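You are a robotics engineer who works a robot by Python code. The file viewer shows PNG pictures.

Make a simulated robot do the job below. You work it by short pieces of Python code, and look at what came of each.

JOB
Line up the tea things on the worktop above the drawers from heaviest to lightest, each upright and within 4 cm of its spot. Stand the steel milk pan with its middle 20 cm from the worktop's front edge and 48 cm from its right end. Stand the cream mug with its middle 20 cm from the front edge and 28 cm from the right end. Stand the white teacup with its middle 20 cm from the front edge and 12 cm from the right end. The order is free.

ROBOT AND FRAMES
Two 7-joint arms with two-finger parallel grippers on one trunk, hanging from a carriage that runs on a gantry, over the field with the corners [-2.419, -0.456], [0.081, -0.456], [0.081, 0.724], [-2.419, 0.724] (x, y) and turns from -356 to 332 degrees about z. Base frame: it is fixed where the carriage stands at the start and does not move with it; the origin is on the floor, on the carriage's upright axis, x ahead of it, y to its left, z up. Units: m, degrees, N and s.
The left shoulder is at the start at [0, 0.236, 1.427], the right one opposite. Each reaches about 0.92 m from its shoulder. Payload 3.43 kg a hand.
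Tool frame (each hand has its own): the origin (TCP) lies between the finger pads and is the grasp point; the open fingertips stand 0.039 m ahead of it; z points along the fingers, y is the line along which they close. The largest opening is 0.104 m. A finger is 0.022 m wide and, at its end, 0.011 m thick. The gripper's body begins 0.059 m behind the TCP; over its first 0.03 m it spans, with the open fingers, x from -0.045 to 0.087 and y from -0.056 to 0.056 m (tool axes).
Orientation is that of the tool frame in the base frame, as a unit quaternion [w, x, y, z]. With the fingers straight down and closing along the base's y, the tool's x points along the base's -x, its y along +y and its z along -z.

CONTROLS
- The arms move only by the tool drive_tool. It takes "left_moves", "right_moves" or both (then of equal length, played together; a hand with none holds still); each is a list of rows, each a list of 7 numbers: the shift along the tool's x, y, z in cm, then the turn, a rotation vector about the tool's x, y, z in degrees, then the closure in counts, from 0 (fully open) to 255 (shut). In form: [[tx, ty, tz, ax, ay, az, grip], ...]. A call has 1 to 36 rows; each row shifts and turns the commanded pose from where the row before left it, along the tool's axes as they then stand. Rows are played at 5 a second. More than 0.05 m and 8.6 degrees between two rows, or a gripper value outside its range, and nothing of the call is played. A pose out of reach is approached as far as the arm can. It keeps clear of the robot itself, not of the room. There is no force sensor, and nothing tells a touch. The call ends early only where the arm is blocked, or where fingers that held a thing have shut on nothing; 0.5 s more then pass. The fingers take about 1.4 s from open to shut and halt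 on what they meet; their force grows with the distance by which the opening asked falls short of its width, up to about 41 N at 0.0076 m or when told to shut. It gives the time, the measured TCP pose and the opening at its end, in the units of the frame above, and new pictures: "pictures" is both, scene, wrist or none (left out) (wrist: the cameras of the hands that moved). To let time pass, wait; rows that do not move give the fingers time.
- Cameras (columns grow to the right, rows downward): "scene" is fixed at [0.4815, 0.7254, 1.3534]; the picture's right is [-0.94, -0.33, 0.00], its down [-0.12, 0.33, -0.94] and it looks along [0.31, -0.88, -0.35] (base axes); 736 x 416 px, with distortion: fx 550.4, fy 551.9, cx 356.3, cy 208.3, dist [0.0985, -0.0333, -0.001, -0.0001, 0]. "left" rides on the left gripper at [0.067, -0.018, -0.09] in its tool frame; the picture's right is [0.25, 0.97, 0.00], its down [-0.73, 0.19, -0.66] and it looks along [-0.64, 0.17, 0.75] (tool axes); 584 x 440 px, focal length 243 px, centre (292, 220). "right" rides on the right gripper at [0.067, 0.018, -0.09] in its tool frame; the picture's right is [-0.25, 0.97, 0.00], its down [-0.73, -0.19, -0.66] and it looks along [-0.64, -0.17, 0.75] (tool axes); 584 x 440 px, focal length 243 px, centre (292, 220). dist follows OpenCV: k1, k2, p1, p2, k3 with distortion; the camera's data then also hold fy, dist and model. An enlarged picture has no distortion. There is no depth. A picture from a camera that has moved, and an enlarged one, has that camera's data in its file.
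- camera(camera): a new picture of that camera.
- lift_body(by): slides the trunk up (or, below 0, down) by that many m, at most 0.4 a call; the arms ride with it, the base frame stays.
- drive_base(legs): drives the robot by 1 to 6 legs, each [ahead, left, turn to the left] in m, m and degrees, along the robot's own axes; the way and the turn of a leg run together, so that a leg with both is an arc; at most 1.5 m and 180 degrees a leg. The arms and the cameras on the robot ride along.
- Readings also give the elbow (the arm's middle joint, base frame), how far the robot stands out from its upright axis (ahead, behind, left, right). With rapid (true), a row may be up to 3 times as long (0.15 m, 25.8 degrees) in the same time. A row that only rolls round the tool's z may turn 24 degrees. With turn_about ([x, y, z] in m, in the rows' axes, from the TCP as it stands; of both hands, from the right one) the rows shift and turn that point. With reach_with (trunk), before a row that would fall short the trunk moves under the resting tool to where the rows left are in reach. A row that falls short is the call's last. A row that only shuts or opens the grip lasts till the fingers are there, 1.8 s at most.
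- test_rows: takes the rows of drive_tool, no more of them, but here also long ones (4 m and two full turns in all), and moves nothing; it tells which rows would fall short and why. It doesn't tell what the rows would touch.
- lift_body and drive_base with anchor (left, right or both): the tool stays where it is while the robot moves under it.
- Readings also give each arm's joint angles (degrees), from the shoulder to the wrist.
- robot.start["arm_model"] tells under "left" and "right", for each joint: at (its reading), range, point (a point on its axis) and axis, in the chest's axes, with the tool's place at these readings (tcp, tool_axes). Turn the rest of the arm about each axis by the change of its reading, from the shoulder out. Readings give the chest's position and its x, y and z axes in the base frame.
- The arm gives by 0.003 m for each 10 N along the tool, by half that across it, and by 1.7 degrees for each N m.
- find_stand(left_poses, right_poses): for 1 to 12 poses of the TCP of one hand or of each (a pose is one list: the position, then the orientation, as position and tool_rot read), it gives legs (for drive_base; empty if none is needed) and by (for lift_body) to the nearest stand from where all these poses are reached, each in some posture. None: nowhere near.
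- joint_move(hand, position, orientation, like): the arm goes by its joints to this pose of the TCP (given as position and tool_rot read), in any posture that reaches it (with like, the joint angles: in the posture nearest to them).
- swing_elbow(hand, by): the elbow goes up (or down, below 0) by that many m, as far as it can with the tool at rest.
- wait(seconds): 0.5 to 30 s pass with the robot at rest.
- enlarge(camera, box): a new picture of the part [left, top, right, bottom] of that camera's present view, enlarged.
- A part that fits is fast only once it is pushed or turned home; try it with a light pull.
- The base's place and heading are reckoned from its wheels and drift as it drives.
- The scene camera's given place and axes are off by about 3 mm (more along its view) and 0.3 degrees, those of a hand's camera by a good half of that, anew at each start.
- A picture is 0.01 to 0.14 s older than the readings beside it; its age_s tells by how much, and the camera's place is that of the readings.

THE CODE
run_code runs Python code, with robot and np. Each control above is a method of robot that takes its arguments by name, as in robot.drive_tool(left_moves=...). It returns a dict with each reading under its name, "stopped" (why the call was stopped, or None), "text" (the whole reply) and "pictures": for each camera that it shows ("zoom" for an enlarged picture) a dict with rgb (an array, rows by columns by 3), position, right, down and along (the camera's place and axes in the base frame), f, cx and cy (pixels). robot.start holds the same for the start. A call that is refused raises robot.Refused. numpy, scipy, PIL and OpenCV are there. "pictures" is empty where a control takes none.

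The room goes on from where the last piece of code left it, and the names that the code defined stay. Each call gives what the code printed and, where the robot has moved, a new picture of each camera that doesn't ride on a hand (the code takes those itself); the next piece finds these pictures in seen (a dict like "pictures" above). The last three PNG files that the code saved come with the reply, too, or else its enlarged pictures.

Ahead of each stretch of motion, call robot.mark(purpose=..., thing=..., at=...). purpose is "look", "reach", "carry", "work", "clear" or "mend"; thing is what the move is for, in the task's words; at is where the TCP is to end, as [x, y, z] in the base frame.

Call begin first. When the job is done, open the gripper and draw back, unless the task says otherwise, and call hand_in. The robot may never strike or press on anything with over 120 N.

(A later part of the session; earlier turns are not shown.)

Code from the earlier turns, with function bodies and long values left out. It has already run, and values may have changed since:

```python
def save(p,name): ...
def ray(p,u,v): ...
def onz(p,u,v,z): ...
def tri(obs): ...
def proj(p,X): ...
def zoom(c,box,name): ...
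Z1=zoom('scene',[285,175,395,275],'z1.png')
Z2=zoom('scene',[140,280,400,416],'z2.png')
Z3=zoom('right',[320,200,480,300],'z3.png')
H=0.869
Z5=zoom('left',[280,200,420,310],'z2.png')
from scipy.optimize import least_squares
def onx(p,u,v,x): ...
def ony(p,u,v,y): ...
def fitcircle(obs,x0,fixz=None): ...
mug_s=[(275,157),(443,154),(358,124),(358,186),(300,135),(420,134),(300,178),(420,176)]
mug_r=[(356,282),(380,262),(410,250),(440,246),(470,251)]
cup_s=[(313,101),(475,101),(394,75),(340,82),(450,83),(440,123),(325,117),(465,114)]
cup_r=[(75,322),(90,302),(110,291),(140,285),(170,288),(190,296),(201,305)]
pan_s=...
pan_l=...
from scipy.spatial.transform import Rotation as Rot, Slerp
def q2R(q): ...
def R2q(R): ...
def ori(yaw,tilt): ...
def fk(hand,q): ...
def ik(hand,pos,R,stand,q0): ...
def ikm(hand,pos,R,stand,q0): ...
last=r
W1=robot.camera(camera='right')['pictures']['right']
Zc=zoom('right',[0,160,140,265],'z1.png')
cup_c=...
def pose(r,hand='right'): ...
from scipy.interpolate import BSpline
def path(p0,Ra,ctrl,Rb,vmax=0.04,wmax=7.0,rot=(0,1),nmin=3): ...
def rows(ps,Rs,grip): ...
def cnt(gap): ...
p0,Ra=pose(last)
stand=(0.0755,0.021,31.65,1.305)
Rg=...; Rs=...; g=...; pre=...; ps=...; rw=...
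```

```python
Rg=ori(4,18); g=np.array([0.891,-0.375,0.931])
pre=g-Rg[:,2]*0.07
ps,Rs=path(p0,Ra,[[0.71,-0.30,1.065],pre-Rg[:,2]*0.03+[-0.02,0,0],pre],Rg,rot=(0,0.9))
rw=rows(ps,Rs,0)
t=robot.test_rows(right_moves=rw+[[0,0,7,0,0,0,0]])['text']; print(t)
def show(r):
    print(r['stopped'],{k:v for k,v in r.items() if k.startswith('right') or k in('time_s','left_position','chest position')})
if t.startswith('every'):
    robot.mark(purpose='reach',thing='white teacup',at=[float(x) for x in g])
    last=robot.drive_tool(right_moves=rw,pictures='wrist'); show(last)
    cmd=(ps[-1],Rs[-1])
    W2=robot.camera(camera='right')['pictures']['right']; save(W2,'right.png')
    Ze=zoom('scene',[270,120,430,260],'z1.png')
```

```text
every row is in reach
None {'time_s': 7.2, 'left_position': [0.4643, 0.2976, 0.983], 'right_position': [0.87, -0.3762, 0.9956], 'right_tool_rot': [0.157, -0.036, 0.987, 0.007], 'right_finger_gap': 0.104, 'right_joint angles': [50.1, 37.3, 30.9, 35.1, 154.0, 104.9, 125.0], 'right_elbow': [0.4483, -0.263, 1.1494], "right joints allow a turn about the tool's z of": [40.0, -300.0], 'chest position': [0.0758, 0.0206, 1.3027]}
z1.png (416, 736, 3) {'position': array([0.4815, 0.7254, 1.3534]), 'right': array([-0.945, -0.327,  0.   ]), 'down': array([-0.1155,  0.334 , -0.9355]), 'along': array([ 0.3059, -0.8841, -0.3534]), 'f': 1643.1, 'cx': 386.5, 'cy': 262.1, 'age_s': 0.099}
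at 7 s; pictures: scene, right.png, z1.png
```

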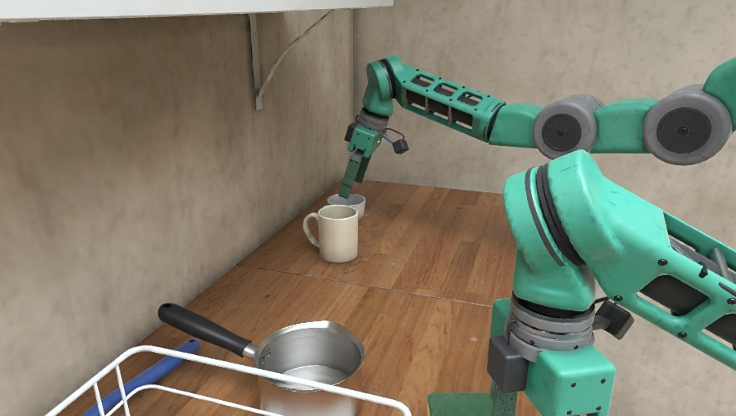

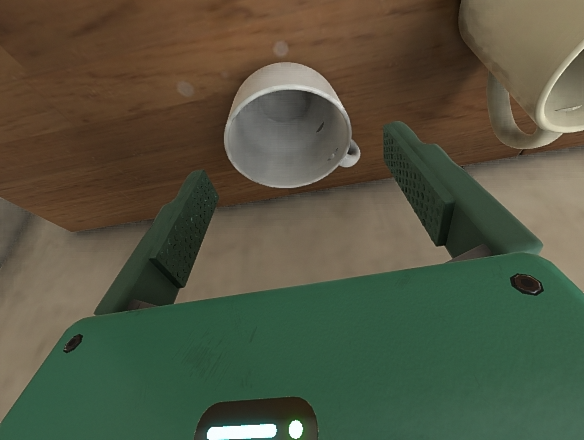

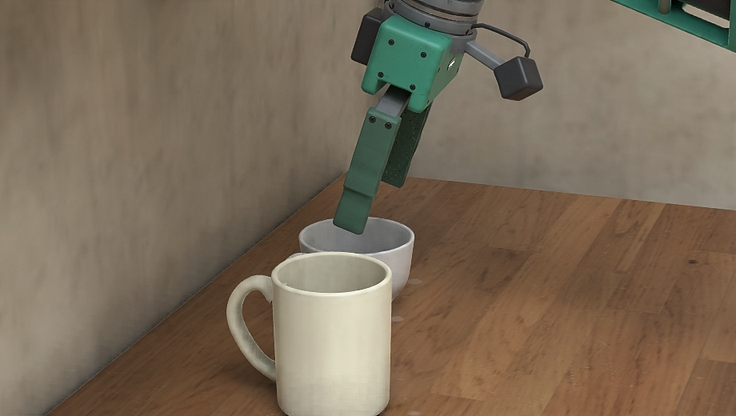

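```python
Zf=zoom('right',[195,50,395,200],'z1.png')
Zg=zoom('right',[384,0,584,160],'z2.png')
cup_w=[(224,137),(232,112),(252,93),(287,84),(320,91),(343,108),(352,130),(342,160),(318,181),(285,188),(250,180),(230,160)]
print(fitcircle([(W2,cup_w),(Zc,cup_c)],[.88,-.4,.93,.04]))
print(fitcircle([(W2,cup_w),(Z1,cup_s)],[.88,-.4,.93,.04]))
print(fitcircle([(W2,cup_w)],[.88,-.4,.93,.04],0.931))
print('dots',tri([(W2,281,48),(Zc,344,87)]),tri([(W2,186,89),(Zc,89,57)]))
print('back corner',onz(W2,73,232,H))
print('handle',tri([(W2,352,161),(Zc,440,355)]))
```

```text
z1.png (440, 584, 3) {'position': array([ 0.7766, -0.3661,  1.0612]), 'right': array([0.1705, 0.982 , 0.0811]), 'down': array([ 0.501 , -0.1573,  0.851 ]), 'along': array([ 0.8485, -0.1044, -0.5189]), 'f': 709.6, 'cx': 283.2, 'cy': 497.4, 'age_s': 0.11}
z2.png (440, 584, 3) {'position': array([ 0.7766, -0.3661,  1.0612]), 'right': array([0.1705, 0.982 , 0.0811]), 'down': array([ 0.501 , -0.1573,  0.851 ]), 'along': array([ 0.8485, -0.1044, -0.5189]), 'f': 668.3, 'cx': -219.0, 'cy': 605.0, 'age_s': 0.11}
(array([ 0.8972, -0.3788,  0.9261,  0.0447]), np.float64(0.0024))
(array([ 0.8911, -0.3782,  0.9309,  0.0435]), np.float64(0.0041))
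(array([ 0.8939, -0.3782,  0.931 ,  0.0437]), np.float64(0.0009))
dots (array([ 0.86093657, -0.372815  ,  0.86523541]), [0.00037398651130785807, 0.00037398651130795906]) (array([ 0.87439163, -0.45370186,  0.86371225]), [0.0005342976880725098, 0.0005342976880725693])
back corner [ 1.02807639 -0.71459107  0.869     ]
handle (array([ 0.93471459, -0.32987749,  0.91467435]), [0.0010914707542269747, 0.0010914707542272251])
at 7 s; pictures: z1.png, z2.png
```

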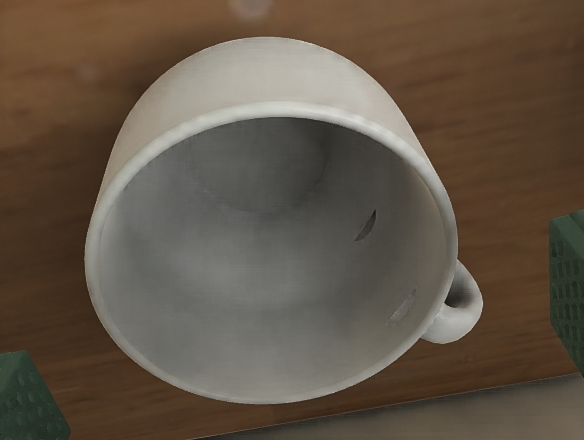

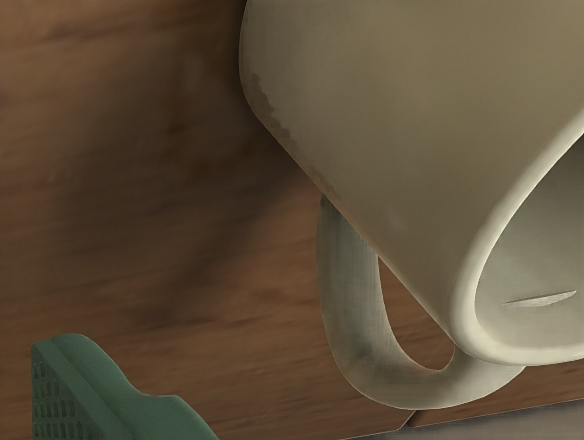

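```python
g=np.array([0.894,-0.3785,0.931])
p0=(pose(last)[0]+cmd[0])/2
ps,Rs=path(p0,Rg,[g-Rg[:,2]*0.04,g],Rg,vmax=0.022)
rw=rows(ps,Rs,0); Gc=cnt(0.081); print(len(rw),Gc)
rw+=[[0,0,0,0,0,0,Gc]]
t=robot.test_rows(right_moves=rw)['text']; print(t)
if t.startswith('every'):
    robot.mark(purpose='reach',thing='white teacup',at=[float(x) for x in g])
    last=robot.drive_tool(right_moves=rw); show(last)
    cmd=(ps[-1],Rs[-1])
    W3=robot.camera(camera='right')['pictures']['right']; save(W3,'right.png')
    Ze=zoom('scene',[270,120,430,260],'z1.png')
```

```text
6 56.0
every row is in reach
None {'time_s': 10.6, 'left_position': [0.4643, 0.2976, 0.983], 'right_position': [0.8929, -0.3776, 0.9314], 'right_tool_rot': [0.157, -0.036, 0.987, 0.007], 'right_finger_gap': 0.0864, 'right_joint angles': [49.6, 48.1, 16.7, 27.0, 160.7, 89.4, 130.6], 'right_elbow': [0.4699, -0.2674, 1.1591], "right joints allow a turn about the tool's z of": [40.0, -300.0], 'chest position': [0.0758, 0.0206, 1.3027]}
z1.png (416, 736, 3) {'position': array([0.4815, 0.7254, 1.3534]), 'right': array([-0.945, -0.327,  0.   ]), 'down': array([-0.1155,  0.334 , -0.9355]), 'along': array([ 0.3059, -0.8841, -0.3534]), 'f': 1643.1, 'cx': 386.5, 'cy': 262.1, 'age_s': 0.116}
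at 11 s; pictures: scene, right.png, z1.png
```

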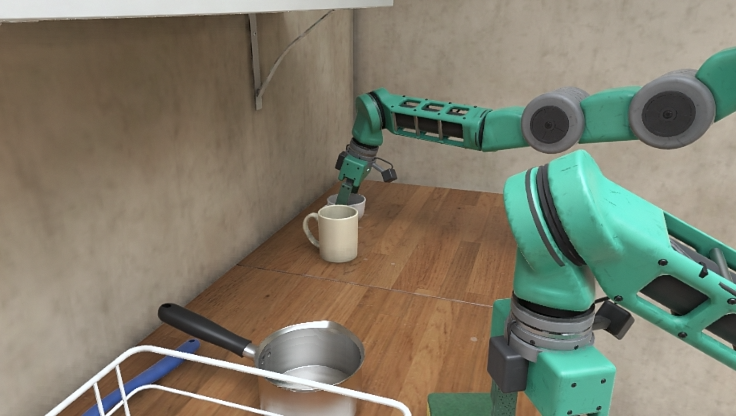

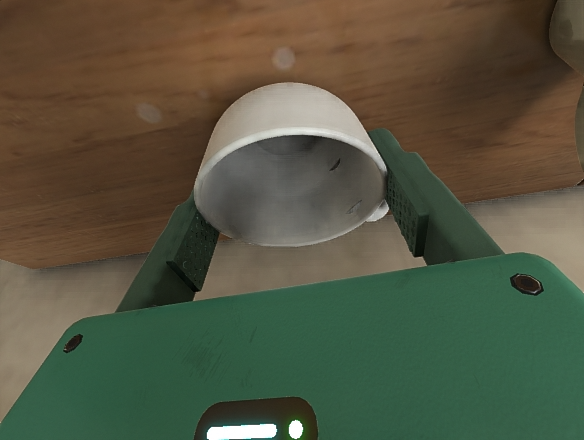

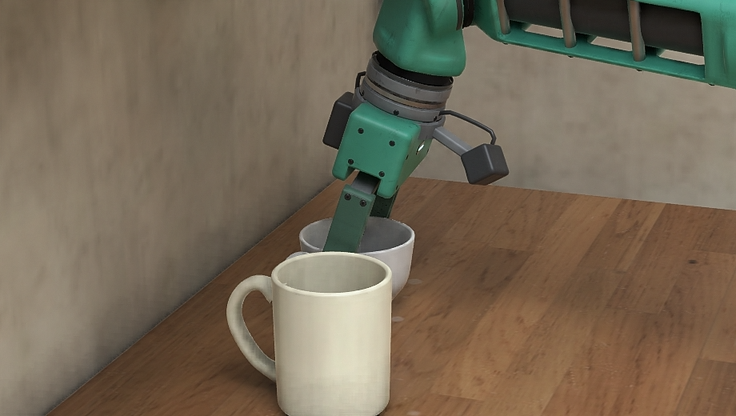

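```python
tg=np.array([0.652,-0.594,0.9315]); Rp=ori(-20,18)
p0=cmd[0]
ps,Rs=path(p0,Rg,[p0+[-0.004,0,0.05],tg+[0.03,0.03,0.055],tg+[0,0,0.03],tg+[0,0,0.006]],Rp,vmax=0.035,rot=(0.1,0.85))
ps=np.vstack([ps,tg+[0,0,0.002],tg]); Rs=np.concatenate([Rs,[Rp,Rp]])
rw=rows(ps,Rs,Gc); print(ps.round(3))
t=robot.test_rows(right_moves=rw)['text']; print(t)
if t.startswith('every'):
    robot.mark(purpose='carry',thing='white teacup',at=[float(x) for x in tg])
    last=robot.drive_tool(right_moves=rw); show(last)
    cmd=(ps[-1],Rs[-1])
    W4=robot.camera(camera='right')['pictures']['right']; save(W4,'right.png')
    Ze=zoom('scene',[410,140,530,230],'z1.png')
```

```text
[[ 0.894 -0.378  0.931]
 [ 0.893 -0.379  0.936]
 [ 0.888 -0.382  0.949]
 [ 0.873 -0.395  0.965]
 [ 0.848 -0.416  0.976]
 [ 0.822 -0.439  0.981]
 [ 0.796 -0.462  0.983]
 [ 0.77  -0.485  0.984]
 [ 0.744 -0.509  0.984]
 [ 0.718 -0.532  0.984]
 [ 0.692 -0.556  0.981]
 [ 0.667 -0.579  0.974]
 [ 0.655 -0.591  0.957]
 [ 0.652 -0.594  0.942]
 [ 0.652 -0.594  0.938]
 [ 0.652 -0.594  0.934]
 [ 0.652 -0.594  0.932]]
every row is in reach
None {'time_s': 14.1, 'left_position': [0.4644, 0.2976, 0.9831], 'right_position': [0.6511, -0.5935, 0.9319], 'right_tool_rot': [0.157, 0.172, 0.972, -0.027], 'right_finger_gap': 0.0864, 'right_joint angles': [76.8, 10.9, 39.4, 54.9, 153.5, 107.5, 121.6], 'right_elbow': [0.3235, -0.3043, 1.0737], "right joints allow a turn about the tool's z of": [50.0, -290.0], 'chest position': [0.076, 0.0213, 1.3059]}
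z1.png (416, 736, 3) {'position': array([0.4815, 0.7254, 1.3534]), 'right': array([-0.945, -0.327,  0.   ]), 'down': array([-0.1155,  0.334 , -0.9355]), 'along': array([ 0.3059, -0.8841, -0.3534]), 'f': 2555.8, 'cx': -156.0, 'cy': 315.4, 'age_s': 0.1}
at 14 s; pictures: scene, right.png, z1.png
```

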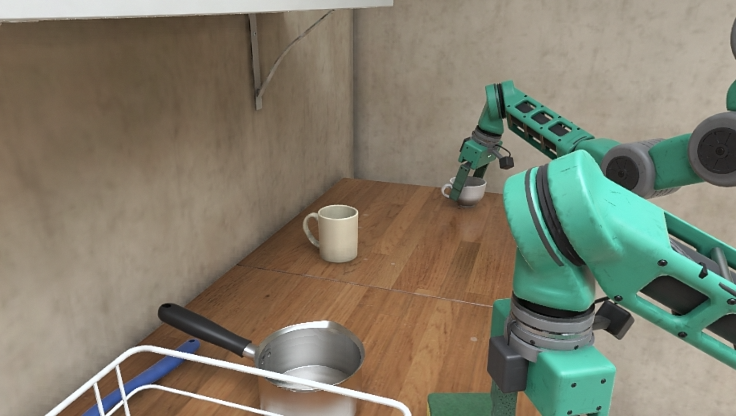

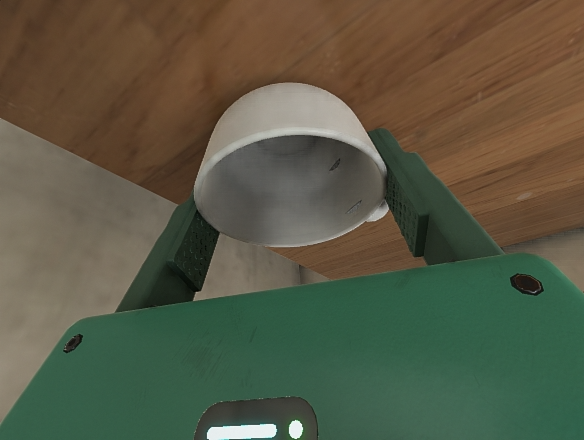

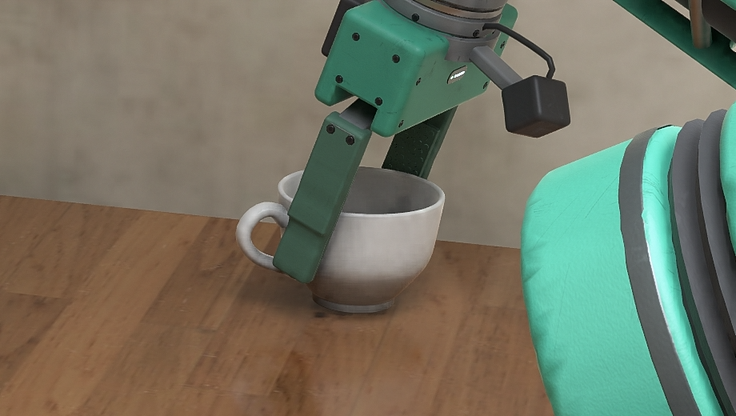

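```python
print('right end',onz(W4,0,119,0.868),onz(W4,175,204,0.868),onz(W4,325,277,0.868))
mug_g=[(450,320),(462,262),(500,200),(545,150),(462,352),(490,363),(540,364)]
print(fitcircle([(Zg,mug_g),(Z1,mug_s),(Z3,mug_r)],[.85,-.22,.96,.04]))
print('handle',onz(Zg,480,375,0.953),onz(Zg,400,392,0.95),onz(Zg,540,298,0.945))
Rm=ori(-2,20); gm=np.array([0.849,-0.217,0.942])
prem=gm-Rm[:,2]*0.085
p0,Ra=cmd
up=p0-Ra[:,2]*0.10
ps,Rs=path(p0,Ra,[p0-Ra[:,2]*0.04,up+[0,0,0.005],[0.77,-0.25,1.055],prem-Rm[:,2]*0.02,prem],Rm,vmax=0.045,rot=(0.15,0.9))
rw=[[0,0,0,0,0,0,0]]+rows(ps,Rs,0); print(ps.round(3))
print(robot.test_rows(right_moves=rw+[[0,0,8.5,0,0,0,0]])['text'])
```

```text
right end [ 0.55815507 -0.71702104  0.868     ] [ 0.66354688 -0.71721979  0.868     ] [ 0.94830798 -0.71812217  0.868     ]
(array([ 0.8492, -0.2184,  0.9635,  0.0401]), np.float64(0.0038))
handle [ 0.90377091 -0.22070554  0.953     ] [ 0.90828709 -0.23308335  0.95      ] [ 0.89198606 -0.21218419  0.945     ]
[[ 0.652 -0.594  0.932]
 [ 0.65  -0.593  0.938]
 [ 0.645 -0.591  0.956]
 [ 0.636 -0.588  0.986]
 [ 0.635 -0.566  1.019]
 [ 0.65  -0.525  1.031]
 [ 0.667 -0.484  1.037]
 [ 0.685 -0.443  1.041]
 [ 0.703 -0.402  1.044]
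 [ 0.721 -0.362  1.047]
 [ 0.74  -0.321  1.049]
 [ 0.76  -0.281  1.05 ]
 [ 0.783 -0.243  1.05 ]
 [ 0.805 -0.223  1.041]
 [ 0.817 -0.216  1.028]
 [ 0.82  -0.216  1.022]]
every row is in reach
at 14 s; pictures: scene
```

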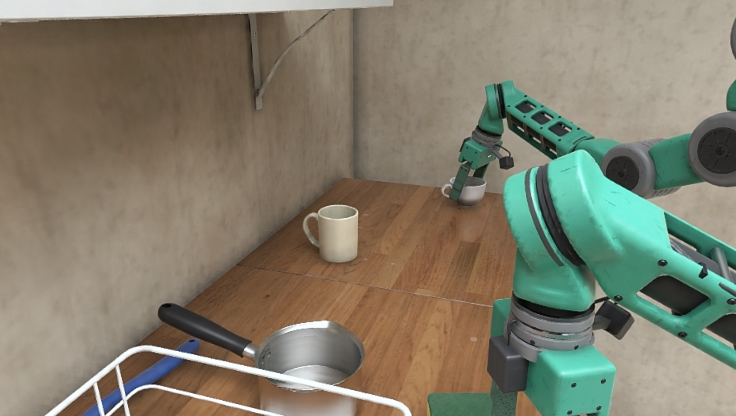

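```python
def go(ps,Rs,rw,purpose,thing,at=None,extra=[]):
    global last,cmd
    t=robot.test_rows(right_moves=rw+extra)['text']
    if not t.startswith('every'): print('NOT RUN',t); return False
    robot.mark(purpose=purpose,thing=thing,at=[float(x) for x in (ps[-1] if at is None else at)])
    last=robot.drive_tool(right_moves=rw); show(last); cmd=(ps[-1],Rs[-1])
    return last['stopped'] is None
p0,Ra=cmd
ps,Rs=path(p0,Ra,[p0-Ra[:,2]*0.065],Ra,vmax=0.03)
ok=go(ps,Rs,[[0,0,0,0,0,0,0]]+rows(ps,Rs,0),'clear','white teacup')
if ok:
    p0,Ra=cmd
    gm=np.array([0.849,-0.218,0.942]); prem=gm-Rm[:,2]*0.085
    ps,Rs=path(p0,Ra,[p0+[0.003,0.02,0.025],[0.77,-0.25,1.05],prem-Rm[:,2]*0.02,prem],Rm,vmax=0.045,rot=(0.05,0.9))
    go(ps,Rs,rows(ps,Rs,0),'reach','cream mug',gm,[[0,0,8.5,0,0,0,0]])
W5=robot.camera(camera='right')['pictures']['right']; save(W5,'right.png')
Ze=zoom('scene',[280,110,510,280],'z1.png')
```

```text
None {'time_s': 16.4, 'left_position': [0.4645, 0.2976, 0.9831], 'right_position': [0.6338, -0.5863, 0.9939], 'right_tool_rot': [0.157, 0.172, 0.972, -0.027], 'right_finger_gap': 0.1035, 'right_joint angles': [77.7, 7.4, 46.7, 59.4, 147.4, 119.5, 115.6], 'right_elbow': [0.3184, -0.3038, 1.0823], "right joints allow a turn about the tool's z of": [60.0, -290.0], 'chest position': [0.076, 0.0213, 1.3059]}
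None {'time_s': 19.6, 'left_position': [0.4644, 0.2975, 0.983], 'right_position': [0.8197, -0.2169, 1.0218], 'right_tool_rot': [0.175, 0.02, 0.984, -0.002], 'right_finger_gap': 0.1035, 'right_joint angles': [35.3, 13.2, 43.6, 59.0, 140.9, 117.9, 139.1], 'right_elbow': [0.3872, -0.19, 1.0942], "right joints allow a turn about the tool's z of": [30.0, -320.0], 'chest position': [0.0753, 0.0223, 1.3075]}
z1.png (416, 736, 3) {'position': array([0.4815, 0.7254, 1.3534]), 'right': array([-0.945, -0.327,  0.   ]), 'down': array([-0.1155,  0.334 , -0.9355]), 'along': array([ 0.3059, -0.8841, -0.3534]), 'f': 1354.9, 'cx': 273.8, 'cy': 240.1, 'age_s': 0.094}
at 20 s; pictures: scene, right.png, z1.png
```

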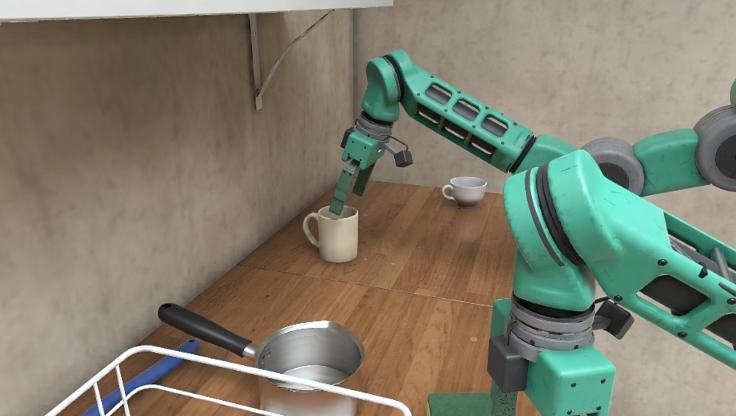

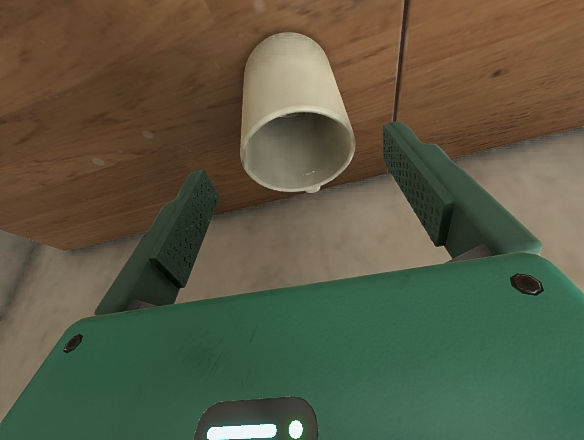

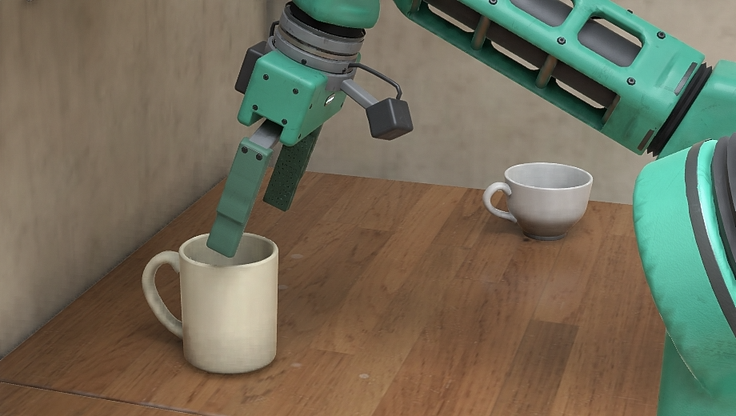

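```python
mug_w=[(240,152),(248,130),(270,112),(300,105),(330,111),(349,125),(355,143),(347,168),(325,185),(292,192),(262,185),(245,170)]
print(fitcircle([(W5,mug_w),(Z1,mug_s)],[.85,-.22,.96,.04]))
print(fitcircle([(W5,mug_w),(Zg,mug_g)],[.85,-.22,.96,.04]))
print(fitcircle([(W5,mug_w)],[.85,-.22,.96,.04],0.963))
Zh=zoom('right',[200,20,400,200],'z1.png')
```

```text
(array([ 0.8497, -0.2175,  0.9639,  0.0399]), np.float64(0.0045))
(array([ 0.8525, -0.2177,  0.9636,  0.0401]), np.float64(0.001))
(array([ 0.8534, -0.2178,  0.963 ,  0.0404]), np.float64(0.0008))
z1.png (440, 584, 3) {'position': array([ 0.727 , -0.1971,  1.0848]), 'right': array([0.2767, 0.9568, 0.0888]), 'down': array([ 0.4523, -0.2112,  0.8666]), 'along': array([ 0.8479, -0.1995, -0.4912]), 'f': 594.1, 'cx': 272.4, 'cy': 488.9, 'age_s': 0.104}
at 20 s; pictures: z1.png
```

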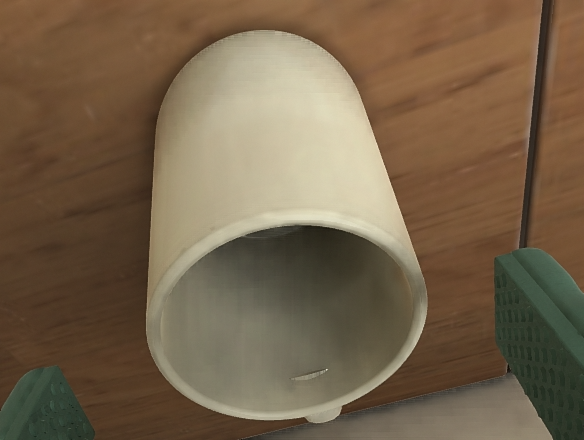

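```python
gm=np.array([0.8515,-0.2177,0.942]); Gm=cnt(0.073)
p0,Ra=cmd
ps,Rs=path(p0,Ra,[gm-Rm[:,2]*0.045,gm],Rm,vmax=0.025)
go(ps,Rs,rows(ps,Rs,0)+[[0,0,0,0,0,0,Gm]],'reach','cream mug')
W6=robot.camera(camera='right')['pictures']['right']; save(W6,'right.png')
Ze=zoom('scene',[280,150,420,280],'z1.png')
```

```text
None {'time_s': 22.7, 'left_position': [0.4645, 0.2976, 0.9831], 'right_position': [0.8514, -0.2176, 0.9416], 'right_tool_rot': [0.175, 0.019, 0.984, -0.003], 'right_finger_gap': 0.0782, 'right_joint angles': [35.1, 19.8, 32.3, 52.4, 149.0, 101.6, 147.1], 'right_elbow': [0.4048, -0.1916, 1.0858], "right joints allow a turn about the tool's z of": [20.0, -320.0], 'chest position': [0.0753, 0.0224, 1.3075]}
z1.png (416, 736, 3) {'position': array([0.4815, 0.7254, 1.3534]), 'right': array([-0.945, -0.327,  0.   ]), 'down': array([-0.1155,  0.334 , -0.9355]), 'along': array([ 0.3059, -0.8841, -0.3534]), 'f': 1768.2, 'cx': 388.0, 'cy': 186.5, 'age_s': 0.109}
at 23 s; pictures: scene, right.png, z1.png
```

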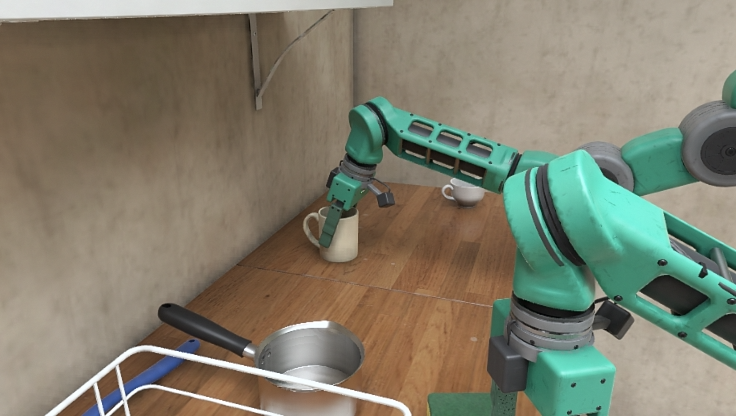

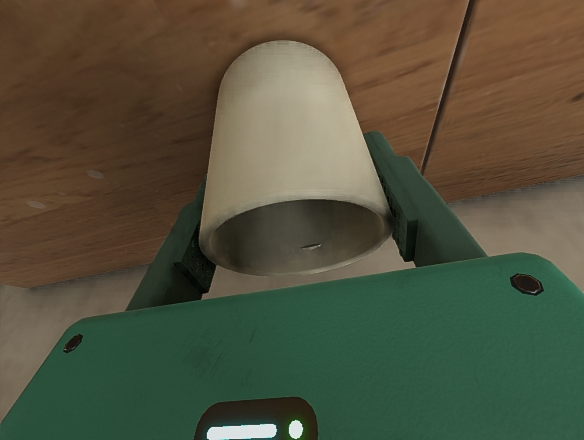

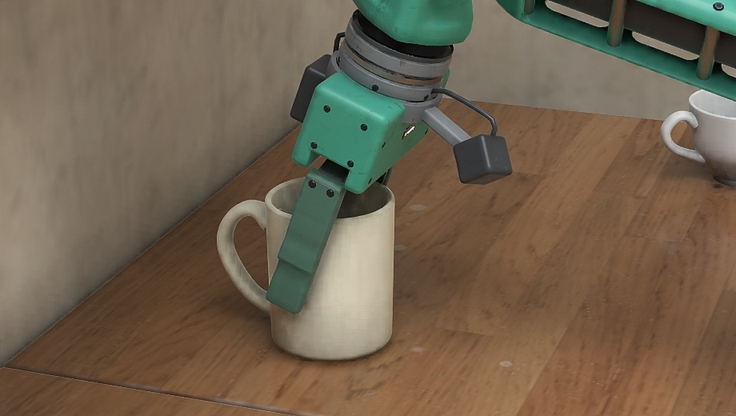

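```python
tg=np.array([0.652,-0.436,0.942]); Rp=ori(-12,20)
p0,Ra=cmd
ps,Rs=path(p0,Ra,[p0+[-0.004,0,0.045],tg+[0.03,0.03,0.05],tg+[0,0,0.03],tg+[0,0,0.006]],Rp,vmax=0.035,rot=(0.1,0.85))
ps=np.vstack([ps,tg+[0,0,0.002],tg]); Rs=np.concatenate([Rs,[Rp,Rp]])
go(ps,Rs,rows(ps,Rs,Gm),'carry','cream mug')
W7=robot.camera(camera='right')['pictures']['right']; save(W7,'right.png')
Ze=zoom('scene',[400,150,530,250],'z1.png')
WL=robot.camera(camera='left')['pictures']['left']; save(WL,'left.png')
```

```text
None {'time_s': 26.2, 'left_position': [0.464, 0.2966, 0.983], 'right_position': [0.6506, -0.4362, 0.943], 'right_tool_rot': [0.175, 0.104, 0.979, -0.017], 'right_finger_gap': 0.0782, 'right_joint angles': [64.1, -10.8, 43.7, 79.8, 149.0, 114.9, 123.2], 'right_elbow': [0.2737, -0.2264, 1.0351], "right joints allow a turn about the tool's z of": [50.0, -300.0], 'chest position': [0.0751, 0.0225, 1.3075]}
z1.png (416, 736, 3) {'position': array([0.4815, 0.7254, 1.3534]), 'right': array([-0.945, -0.327,  0.   ]), 'down': array([-0.1155,  0.334 , -0.9355]), 'along': array([ 0.3059, -0.8841, -0.3534]), 'f': 2298.8, 'cx': -82.6, 'cy': 242.2, 'age_s': 0.109}
at 26 s; pictures: scene, right.png, z1.png, left.png
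```

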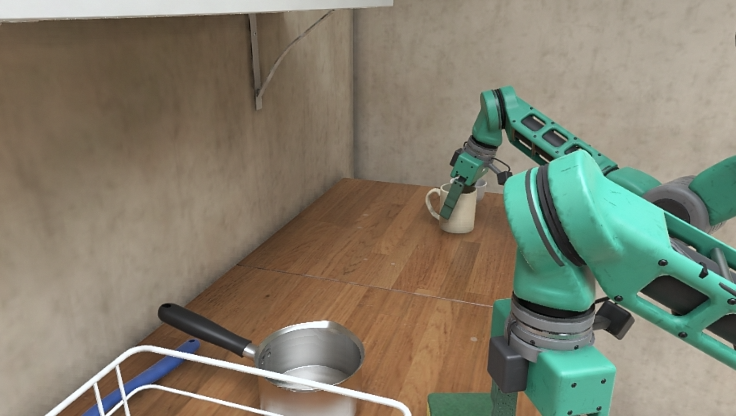

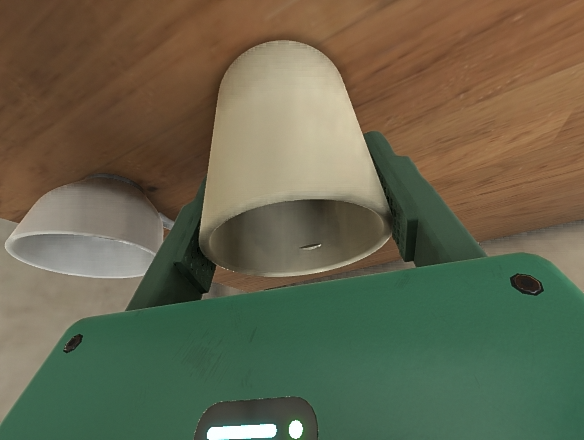

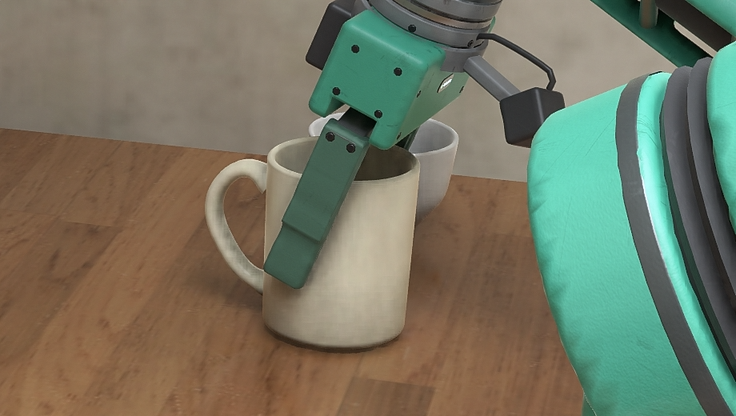

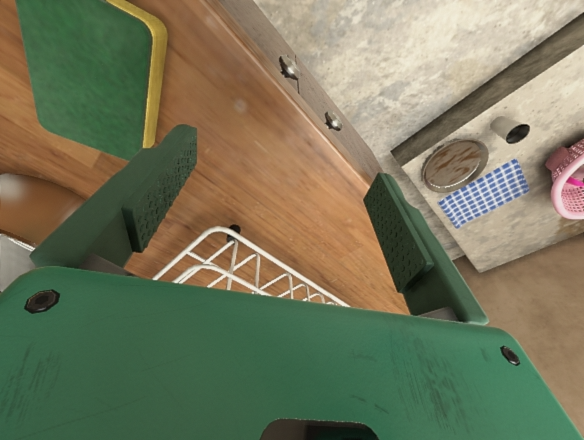

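```python
pc=np.array([0.732,0.196]); a=np.radians(-37)
Rn=ori(53,10); gp=np.r_[pc+0.066*np.array([np.cos(a),np.sin(a)]),0.931]
prep=gp-Rn[:,2]*0.078
p0,Ra=cmd
psA,RsA=path(p0,Ra,[p0-Ra[:,2]*0.09],Ra,vmax=0.035)
rwA=[[0,0,0,0,0,0,0]]+rows(psA,RsA,0)
psB,RsB=path(psA[-1],Ra,[psA[-1]+[0.0,0.02,0.018],[0.74,0.10,1.045],prep-Rn[:,2]*0.022,prep],Rn,vmax=0.047,rot=(0.05,0.9))
n=len(psB)-1; Go=cnt(0.048)
gr=[float(round(x)) for x in np.interp(np.arange(n),[2,n-4],[0,Go])]
rwB=rows(psB,RsB,gr)
t=robot.test_rows(right_moves=rwA+rwB+[[0,0,7.8,0,0,0,Go]])['text']; print(t); print(psB.round(3))
if t.startswith('every'):
    if go(psA,RsA,rwA,'clear','cream mug'):
        go(psB,RsB,rwB,'reach','steel milk pan',gp)
W8=robot.camera(camera='right')['pictures']['right']; save(W8,'right.png')
Zi=zoom('scene',[150,230,430,416],'z1.png')
```

```text
every row is in reach
[[ 0.622 -0.43   1.027]
 [ 0.622 -0.424  1.03 ]
 [ 0.625 -0.405  1.034]
 [ 0.632 -0.374  1.038]
 [ 0.641 -0.33   1.041]
 [ 0.651 -0.285  1.043]
 [ 0.661 -0.241  1.044]
 [ 0.671 -0.197  1.045]
 [ 0.681 -0.153  1.045]
 [ 0.692 -0.109  1.045]
 [ 0.702 -0.065  1.045]
 [ 0.713 -0.02   1.044]
 [ 0.725  0.023  1.043]
 [ 0.737  0.067  1.042]
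 [ 0.751  0.11   1.039]
 [ 0.768  0.135  1.029]
 [ 0.776  0.144  1.014]
 [ 0.777  0.145  1.008]]
None {'time_s': 28.3, 'left_position': [0.4642, 0.2964, 0.983], 'right_position': [0.6205, -0.4305, 1.0266], 'right_tool_rot': [0.175, 0.104, 0.979, -0.017], 'right_finger_gap': 0.1039, 'right_joint angles': [65.6, -15.2, 54.0, 85.1, 139.0, 132.7, 112.7], 'right_elbow': [0.271, -0.2269, 1.0481], "right joints allow a turn about the tool's z of": [60.0, -290.0], 'chest position': [0.0753, 0.0224, 1.3074]}
None {'time_s': 32.1, 'left_position': [0.4641, 0.2963, 0.9829], 'right_position': [0.7762, 0.1463, 1.0089], 'right_tool_rot': [0.077, -0.445, 0.891, 0.041], 'right_finger_gap': 0.0483, 'right_joint angles': [3.7, 35.8, 31.1, 39.9, 143.1, 120.9, 114.4], 'right_elbow': [0.4286, -0.0587, 1.15], "right joints allow a turn about the tool's z of": [60.0, -290.0], 'chest position': [0.0752, 0.0223, 1.3079]}
z1.png (416, 736, 3) {'position': array([0.4815, 0.7254, 1.3534]), 'right': array([-0.945, -0.327,  0.   ]), 'down': array([-0.1155,  0.334 , -0.9355]), 'along': array([ 0.3059, -0.8841, -0.3534]), 'f': 1251.0, 'cx': 515.8, 'cy': -48.9, 'age_s': 0.105}
at 32 s; pictures: scene, right.png, z1.png
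```

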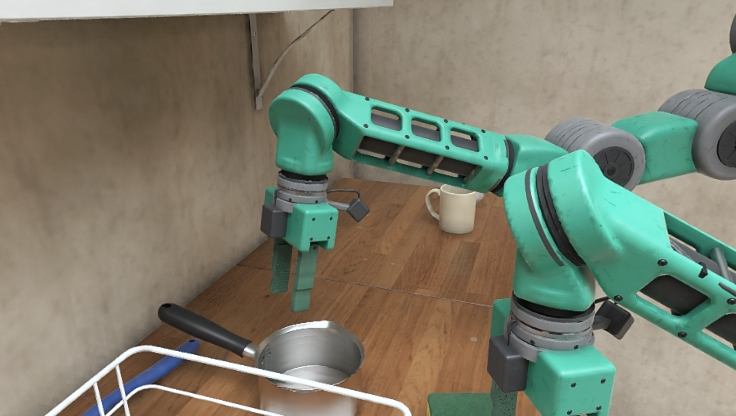

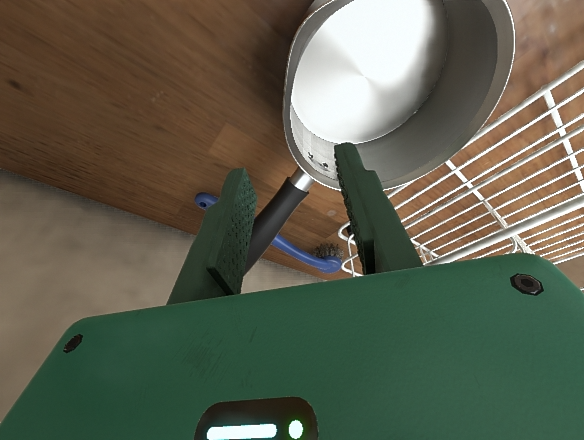

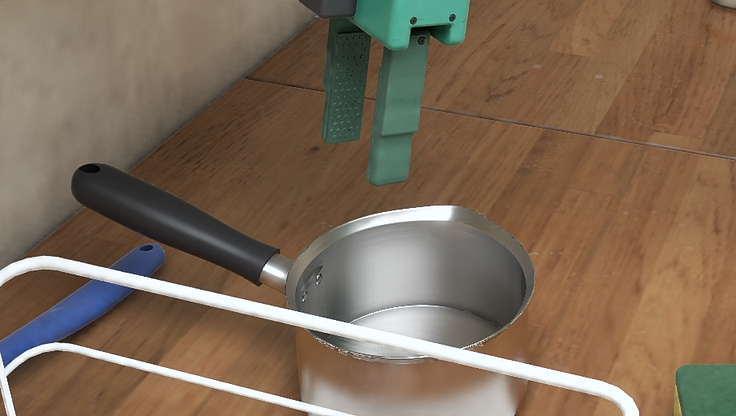

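```python
Zj=zoom('right',[250,0,530,210],'z1.png')
rim8=[(283,110),(285,135),(297,162),(322,183),(400,188),(440,167),(475,137),(500,101),(514,60),(513,20)]
base8=[(292,92),(297,112),(312,133),(365,142),(395,130),(420,108),(440,75),(448,35)]
print(fitcircle([(W8,rim8),(Z5,pan_l)],[.73,.2,.94,.07]))
print(fitcircle([(W8,rim8),(Z2,pan_s)],[.73,.2,.94,.07]))
print(fitcircle([(W8,rim8)],[.73,.2,.94,.07],0.941))
print(fitcircle([(W8,base8)],[.73,.2,.94,.07],0.871))
print('centre',onz(W8,364,77,0.871),'rivets',onz(W8,311,156,0.92),onz(W8,325,165,0.92))
```

```text
z1.png (440, 584, 3) {'position': array([0.7144, 0.0914, 1.0869]), 'right': array([-0.6232,  0.7805,  0.0489]), 'down': array([0.5188, 0.3659, 0.7726]), 'along': array([ 0.5852,  0.5068, -0.633 ]), 'f': 506.9, 'cx': 87.6, 'cy': 458.9, 'age_s': 0.115}
(array([0.7323, 0.1942, 0.9401, 0.0687]), np.float64(0.002))
(array([0.729 , 0.193 , 0.9393, 0.0691]), np.float64(0.0049))
(array([0.7327, 0.1948, 0.941 , 0.0674]), np.float64(0.0014))
(array([0.7337, 0.1986, 0.871 , 0.0626]), np.float64(0.0012))
centre [0.7335616  0.19656387 0.871     ] rivets [0.79454349 0.18590001 0.92      ] [0.79421096 0.20179704 0.92      ]
at 32 s; pictures: z1.png
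```

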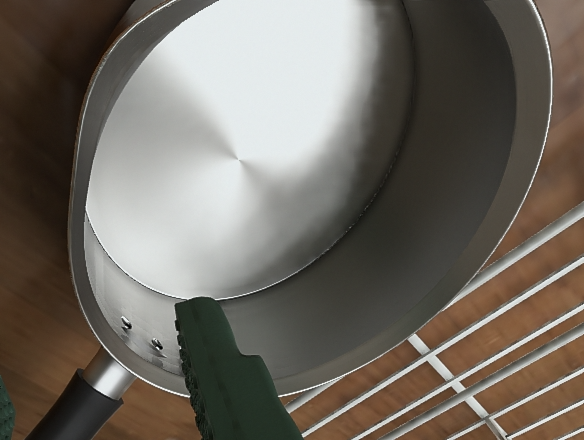

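```python
pc=np.array([0.733,0.1955])
gp=np.r_[pc+0.065*np.array([np.cos(a),np.sin(a)])-0.002*np.array([0.6,0.8]),0.930]
p0,Ra=cmd
ps,Rs=path(p0,Ra,[gp-Rn[:,2]*0.04,gp],Rn,vmax=0.025)
go(ps,Rs,rows(ps,Rs,Go)+[[0,0,0,0,0,0,255]],'reach','steel milk pan')
W9=robot.camera(camera='right')['pictures']['right']; save(W9,'right.png')
Zi=zoom('scene',[150,230,430,416],'z1.png')
```

```text
None {'time_s': 34.9, 'left_position': [0.4641, 0.2965, 0.9829], 'right_position': [0.7846, 0.1544, 0.9318], 'right_tool_rot': [0.077, -0.444, 0.892, 0.044], 'right_finger_gap': 0.0077, 'right_joint angles': [3.4, 39.2, 20.9, 36.8, 151.0, 106.5, 121.6], 'right_elbow': [0.428, -0.0517, 1.1366], "right joints allow a turn about the tool's z of": [50.0, -300.0], 'chest position': [0.0752, 0.0224, 1.3079]}
z1.png (416, 736, 3) {'position': array([0.4815, 0.7254, 1.3534]), 'right': array([-0.945, -0.327,  0.   ]), 'down': array([-0.1155,  0.334 , -0.9355]), 'along': array([ 0.3059, -0.8841, -0.3534]), 'f': 1251.0, 'cx': 515.8, 'cy': -48.9, 'age_s': 0.102}
at 35 s; pictures: scene, right.png, z1.png
```

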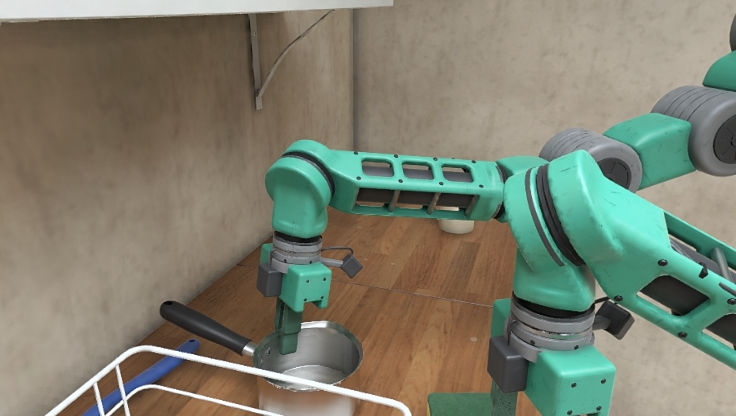

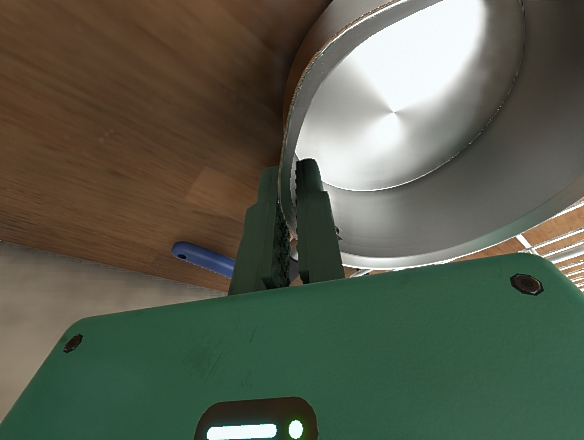

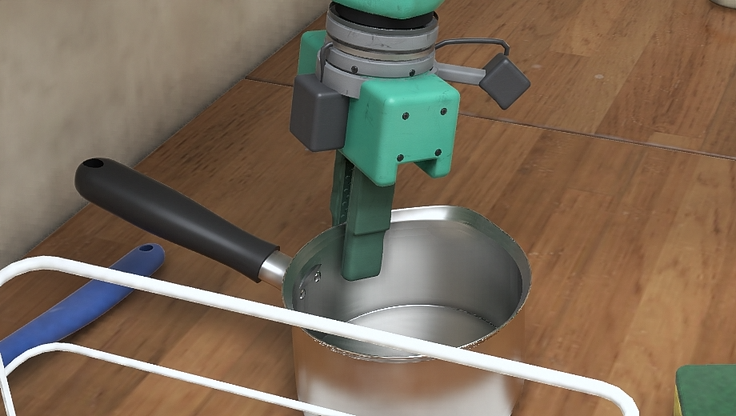

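```python
pc=onz(W9,392,113,0.872)[:2]; print(pc)
dy=-13; Rz=Rot.from_euler('z',dy,degrees=True).as_matrix()
tc=np.array([0.652,-0.236])
tg=np.r_[tc+Rz[:2,:2]@(gp[:2]-pc),gp[2]]; Rp=Rz@Rn
p0,Ra=cmd
ps,Rs=path(p0,Ra,[p0+[0,0,0.035],p0+[-0.005,-0.03,0.06],tg+[0.005,0.03,0.06],tg+[0,0,0.035]],Rp,vmax=0.035,rot=(0.15,0.9))
go(ps,Rs,rows(ps,Rs,255),'carry','steel milk pan',tg,[[0,0,3.5,0,0,0,255]])
W10=robot.camera(camera='right')['pictures']['right']; save(W10,'right.png')
Zk=zoom('scene',[310,150,510,290],'z1.png')
```

```text
[0.73415989 0.19510086]
None {'time_s': 39.1, 'left_position': [0.464, 0.2965, 0.9829], 'right_position': [0.6912, -0.2862, 0.9656], 'right_tool_rot': [0.083, -0.34, 0.936, 0.029], 'right_finger_gap': 0.0069, 'right_joint angles': [47.4, -7.3, 52.2, 68.2, 137.2, 136.5, 75.7], 'right_elbow': [0.3162, -0.211, 1.0673], "right joints allow a turn about the tool's z of": [100.0, -250.0], 'chest position': [0.0744, 0.0217, 1.312]}
z1.png (416, 736, 3) {'position': array([0.4815, 0.7254, 1.3534]), 'right': array([-0.945, -0.327,  0.   ]), 'down': array([-0.1155,  0.334 , -0.9355]), 'along': array([ 0.3059, -0.8841, -0.3534]), 'f': 1644.1, 'cx': 209.1, 'cy': 173.2, 'age_s': 0.106}
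at 39 s; pictures: scene, right.png, z1.png
```

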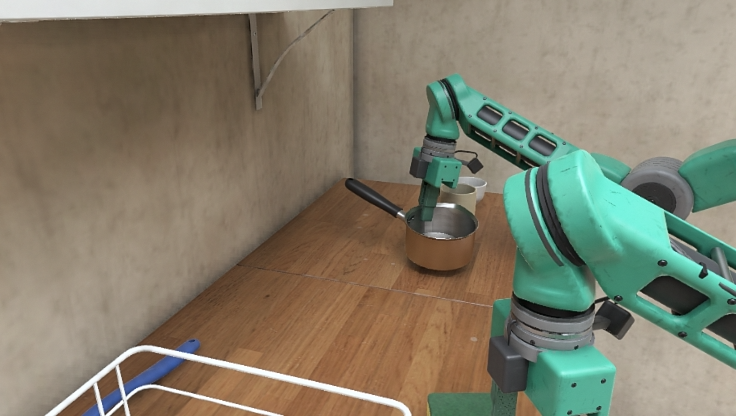

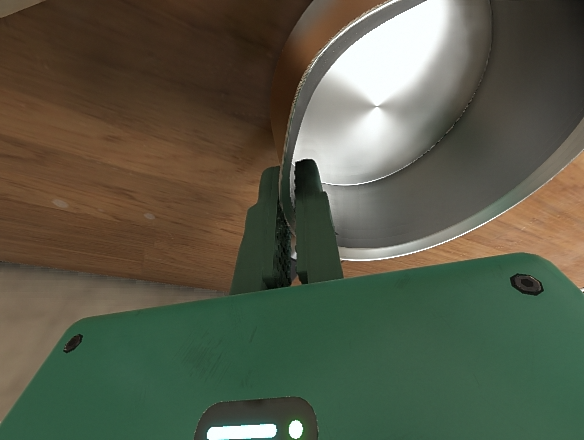

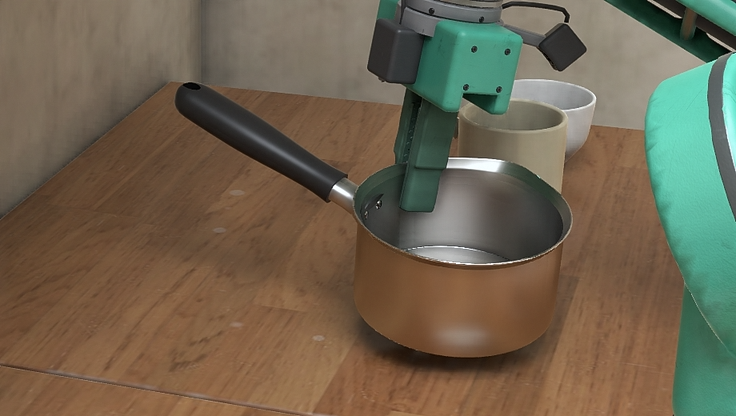

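```python
def fitpan(p,base,rim,cen,x0,extra=None):
    def res(q):
        n=Rot.from_rotvec([q[3],q[4],0]).apply([0,0,1]); c=q[:3]; r=[]
        def hit(pp,uv,c0):
            o,d=ray(pp,*uv); return o+d*((c0-o)@n)/(d@n)-c0
        for uv in base: r.append(np.linalg.norm(hit(p,uv,c))-0.0626)
        for uv in rim: r.append(np.linalg.norm(hit(p,uv,c+n*0.069))-0.0678)
        r+=list(hit(p,cen,c)[:2])
        if extra:
            for uv in extra[1]: r.append(0.5*(np.linalg.norm(hit(extra[0],uv,c+n*0.069+[-0.004,-0.002,0]))-0.0685))
        return r
    s=least_squares(res,x0); return s.x,np.abs(s.fun).max()
f8=fitpan(W8,base8,rim8,(364,77),[.73,.2,.87,0,0]); print(f8[0][:3].round(4),np.degrees(f8[0][3:]).round(1),f8[1])
f9=fitpan(W9,[(335,187),(365,191),(400,185),(440,168),(480,134),(510,90),(524,40)],[(360,269),(400,269),(450,261),(500,245),(550,220),(580,199)],(392,113),[.73,.2,.87,0,0]); print(f9[0][:3].round(4),np.degrees(f9[0][3:]).round(1),f9[1])
b10=[(330,184),(360,183),(395,171),(430,147),(460,115),(482,75),(492,30)]; r10=[(350,261),(400,256),(450,240),(500,215),(545,184),(580,151)]
f10=fitpan(W10,b10,r10,(376,106),[.65,-.23,.9,0,0]); print(f10[0][:3].round(4),np.degrees(f10[0][3:]).round(1),f10[1])
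f11=fitpan(W10,b10,r10,(376,106),[.65,-.23,.9,0,0],(Zk,[(353,201),(365,178),(390,165),(545,181),(572,218),(560,246),(520,263),(470,267),(420,258),(375,238)])); print(f11[0][:3].round(4),np.degrees(f11[0][3:]).round(1),f11[1])
```

```text
[0.7332 0.1972 0.87  ] [ 2.7 -1. ] 0.0016347956216290482
[0.7346 0.1989 0.8678] [3.  0.2] 0.0026909187618357477
[ 0.6565 -0.2421  0.8946] [-6.4 -3. ] 0.002484129326798118
[ 0.655  -0.2438  0.8959] [-6.8 -3.8] 0.002474670850226429
at 39 s; pictures: none, as the robot has not moved
```

```python
Rl=Rot.from_rotvec(np.radians(7.5)*np.array([0.82,0.57,0])).as_matrix()@Rp
tg2=tg+[0,0,0.001]
p0,Ra=cmd
ps,Rs=path(p0,Ra,[tg2+[0,0,0.002]],Rl,vmax=0.012,wmax=3.5,rot=(0,0.8))
ps=np.vstack([ps,tg2]); Rs=np.concatenate([Rs,[Rl]])
go(ps,Rs,rows(ps,Rs,255),'carry','steel milk pan')
W11=robot.camera(camera='right')['pictures']['right']; save(W11,'right.png')
Zk=zoom('scene',[310,160,510,300],'z1.png')
```

```text
None {'time_s': 40.9, 'left_position': [0.4641, 0.2965, 0.9829], 'right_position': [0.6904, -0.2868, 0.9319], 'right_tool_rot': [0.068, -0.335, 0.935, 0.096], 'right_finger_gap': 0.0069, 'right_joint angles': [49.7, -3.1, 48.2, 62.4, 142.1, 137.4, 74.7], 'right_elbow': [0.3244, -0.2197, 1.0627], "right joints allow a turn about the tool's z of": [100.0, -250.0], 'chest position': [0.0745, 0.0216, 1.3121]}
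z1.png (416, 736, 3) {'position': array([0.4815, 0.7254, 1.3534]), 'right': array([-0.945, -0.327,  0.   ]), 'down': array([-0.1155,  0.334 , -0.9355]), 'along': array([ 0.3059, -0.8841, -0.3534]), 'f': 1644.1, 'cx': 209.1, 'cy': 143.5, 'age_s': 0.098}
at 41 s; pictures: scene, right.png, z1.png
```

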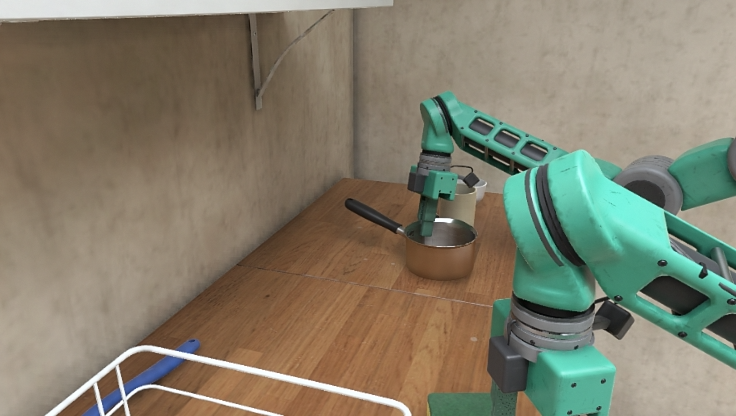

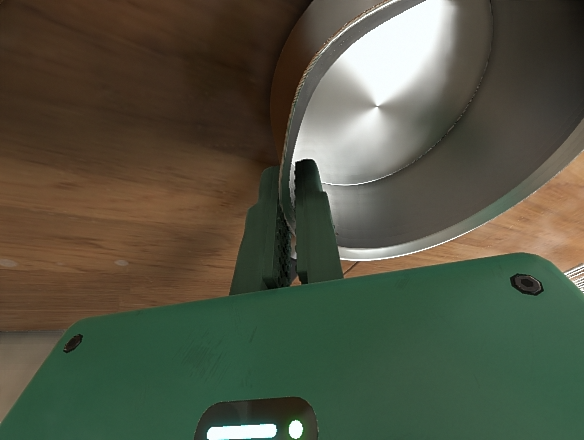

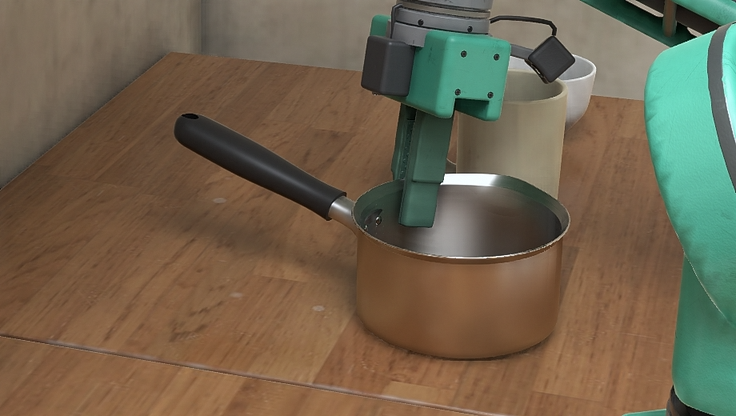

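```python
print(onz(W11,377,106,0.871))
p0,Ra=cmd
ps,Rs=path(p0,Ra,[p0-Ra[:,2]*0.05,p0-Ra[:,2]*0.13,[0.59,-0.31,1.075]],ori(30,12),vmax=0.035,rot=(0.35,1))
gr=[Go if p[2]<1.01 else 0 for p in ps[1:]]
print(ps.round(3),gr)
go(ps,Rs,[[0,0,0,0,0,0,Go]]+rows(ps,Rs,gr),'clear','steel milk pan')
W12=robot.camera(camera='right')['pictures']['right']; save(W12,'right.png')
Zl=zoom('scene',[320,160,520,295],'z1.png')
```

```text
[ 0.65110039 -0.23541246  0.871     ]
[[ 0.691 -0.286  0.931]
 [ 0.691 -0.287  0.935]
 [ 0.69  -0.29   0.949]
 [ 0.689 -0.295  0.971]
 [ 0.687 -0.302  1.002]
 [ 0.682 -0.309  1.032]
 [ 0.659 -0.311  1.053]
 [ 0.63  -0.311  1.065]
 [ 0.608 -0.311  1.071]
 [ 0.594 -0.31   1.074]
 [ 0.59  -0.31   1.075]] [137.0, 137.0, 137.0, 137.0, 0, 0, 0, 0, 0, 0]
None {'time_s': 45.0, 'left_position': [0.4642, 0.2964, 0.9829], 'right_position': [0.5893, -0.3093, 1.075], 'right_tool_rot': [0.102, -0.257, 0.961, 0.028], 'right_finger_gap': 0.1043, 'right_joint angles': [55.1, -33.3, 80.5, 78.7, 116.7, 164.0, 58.1], 'right_elbow': [0.2489, -0.2027, 1.0931], "right joints allow a turn about the tool's z of": [110.0, -240.0], 'chest position': [0.0746, 0.0215, 1.312]}
z1.png (416, 736, 3) {'position': array([0.4815, 0.7254, 1.3534]), 'right': array([-0.945, -0.327,  0.   ]), 'down': array([-0.1155,  0.334 , -0.9355]), 'along': array([ 0.3059, -0.8841, -0.3534]), 'f': 1703.8, 'cx': 172.8, 'cy': 148.7, 'age_s': 0.102}
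at 45 s; pictures: scene, right.png, z1.png
```

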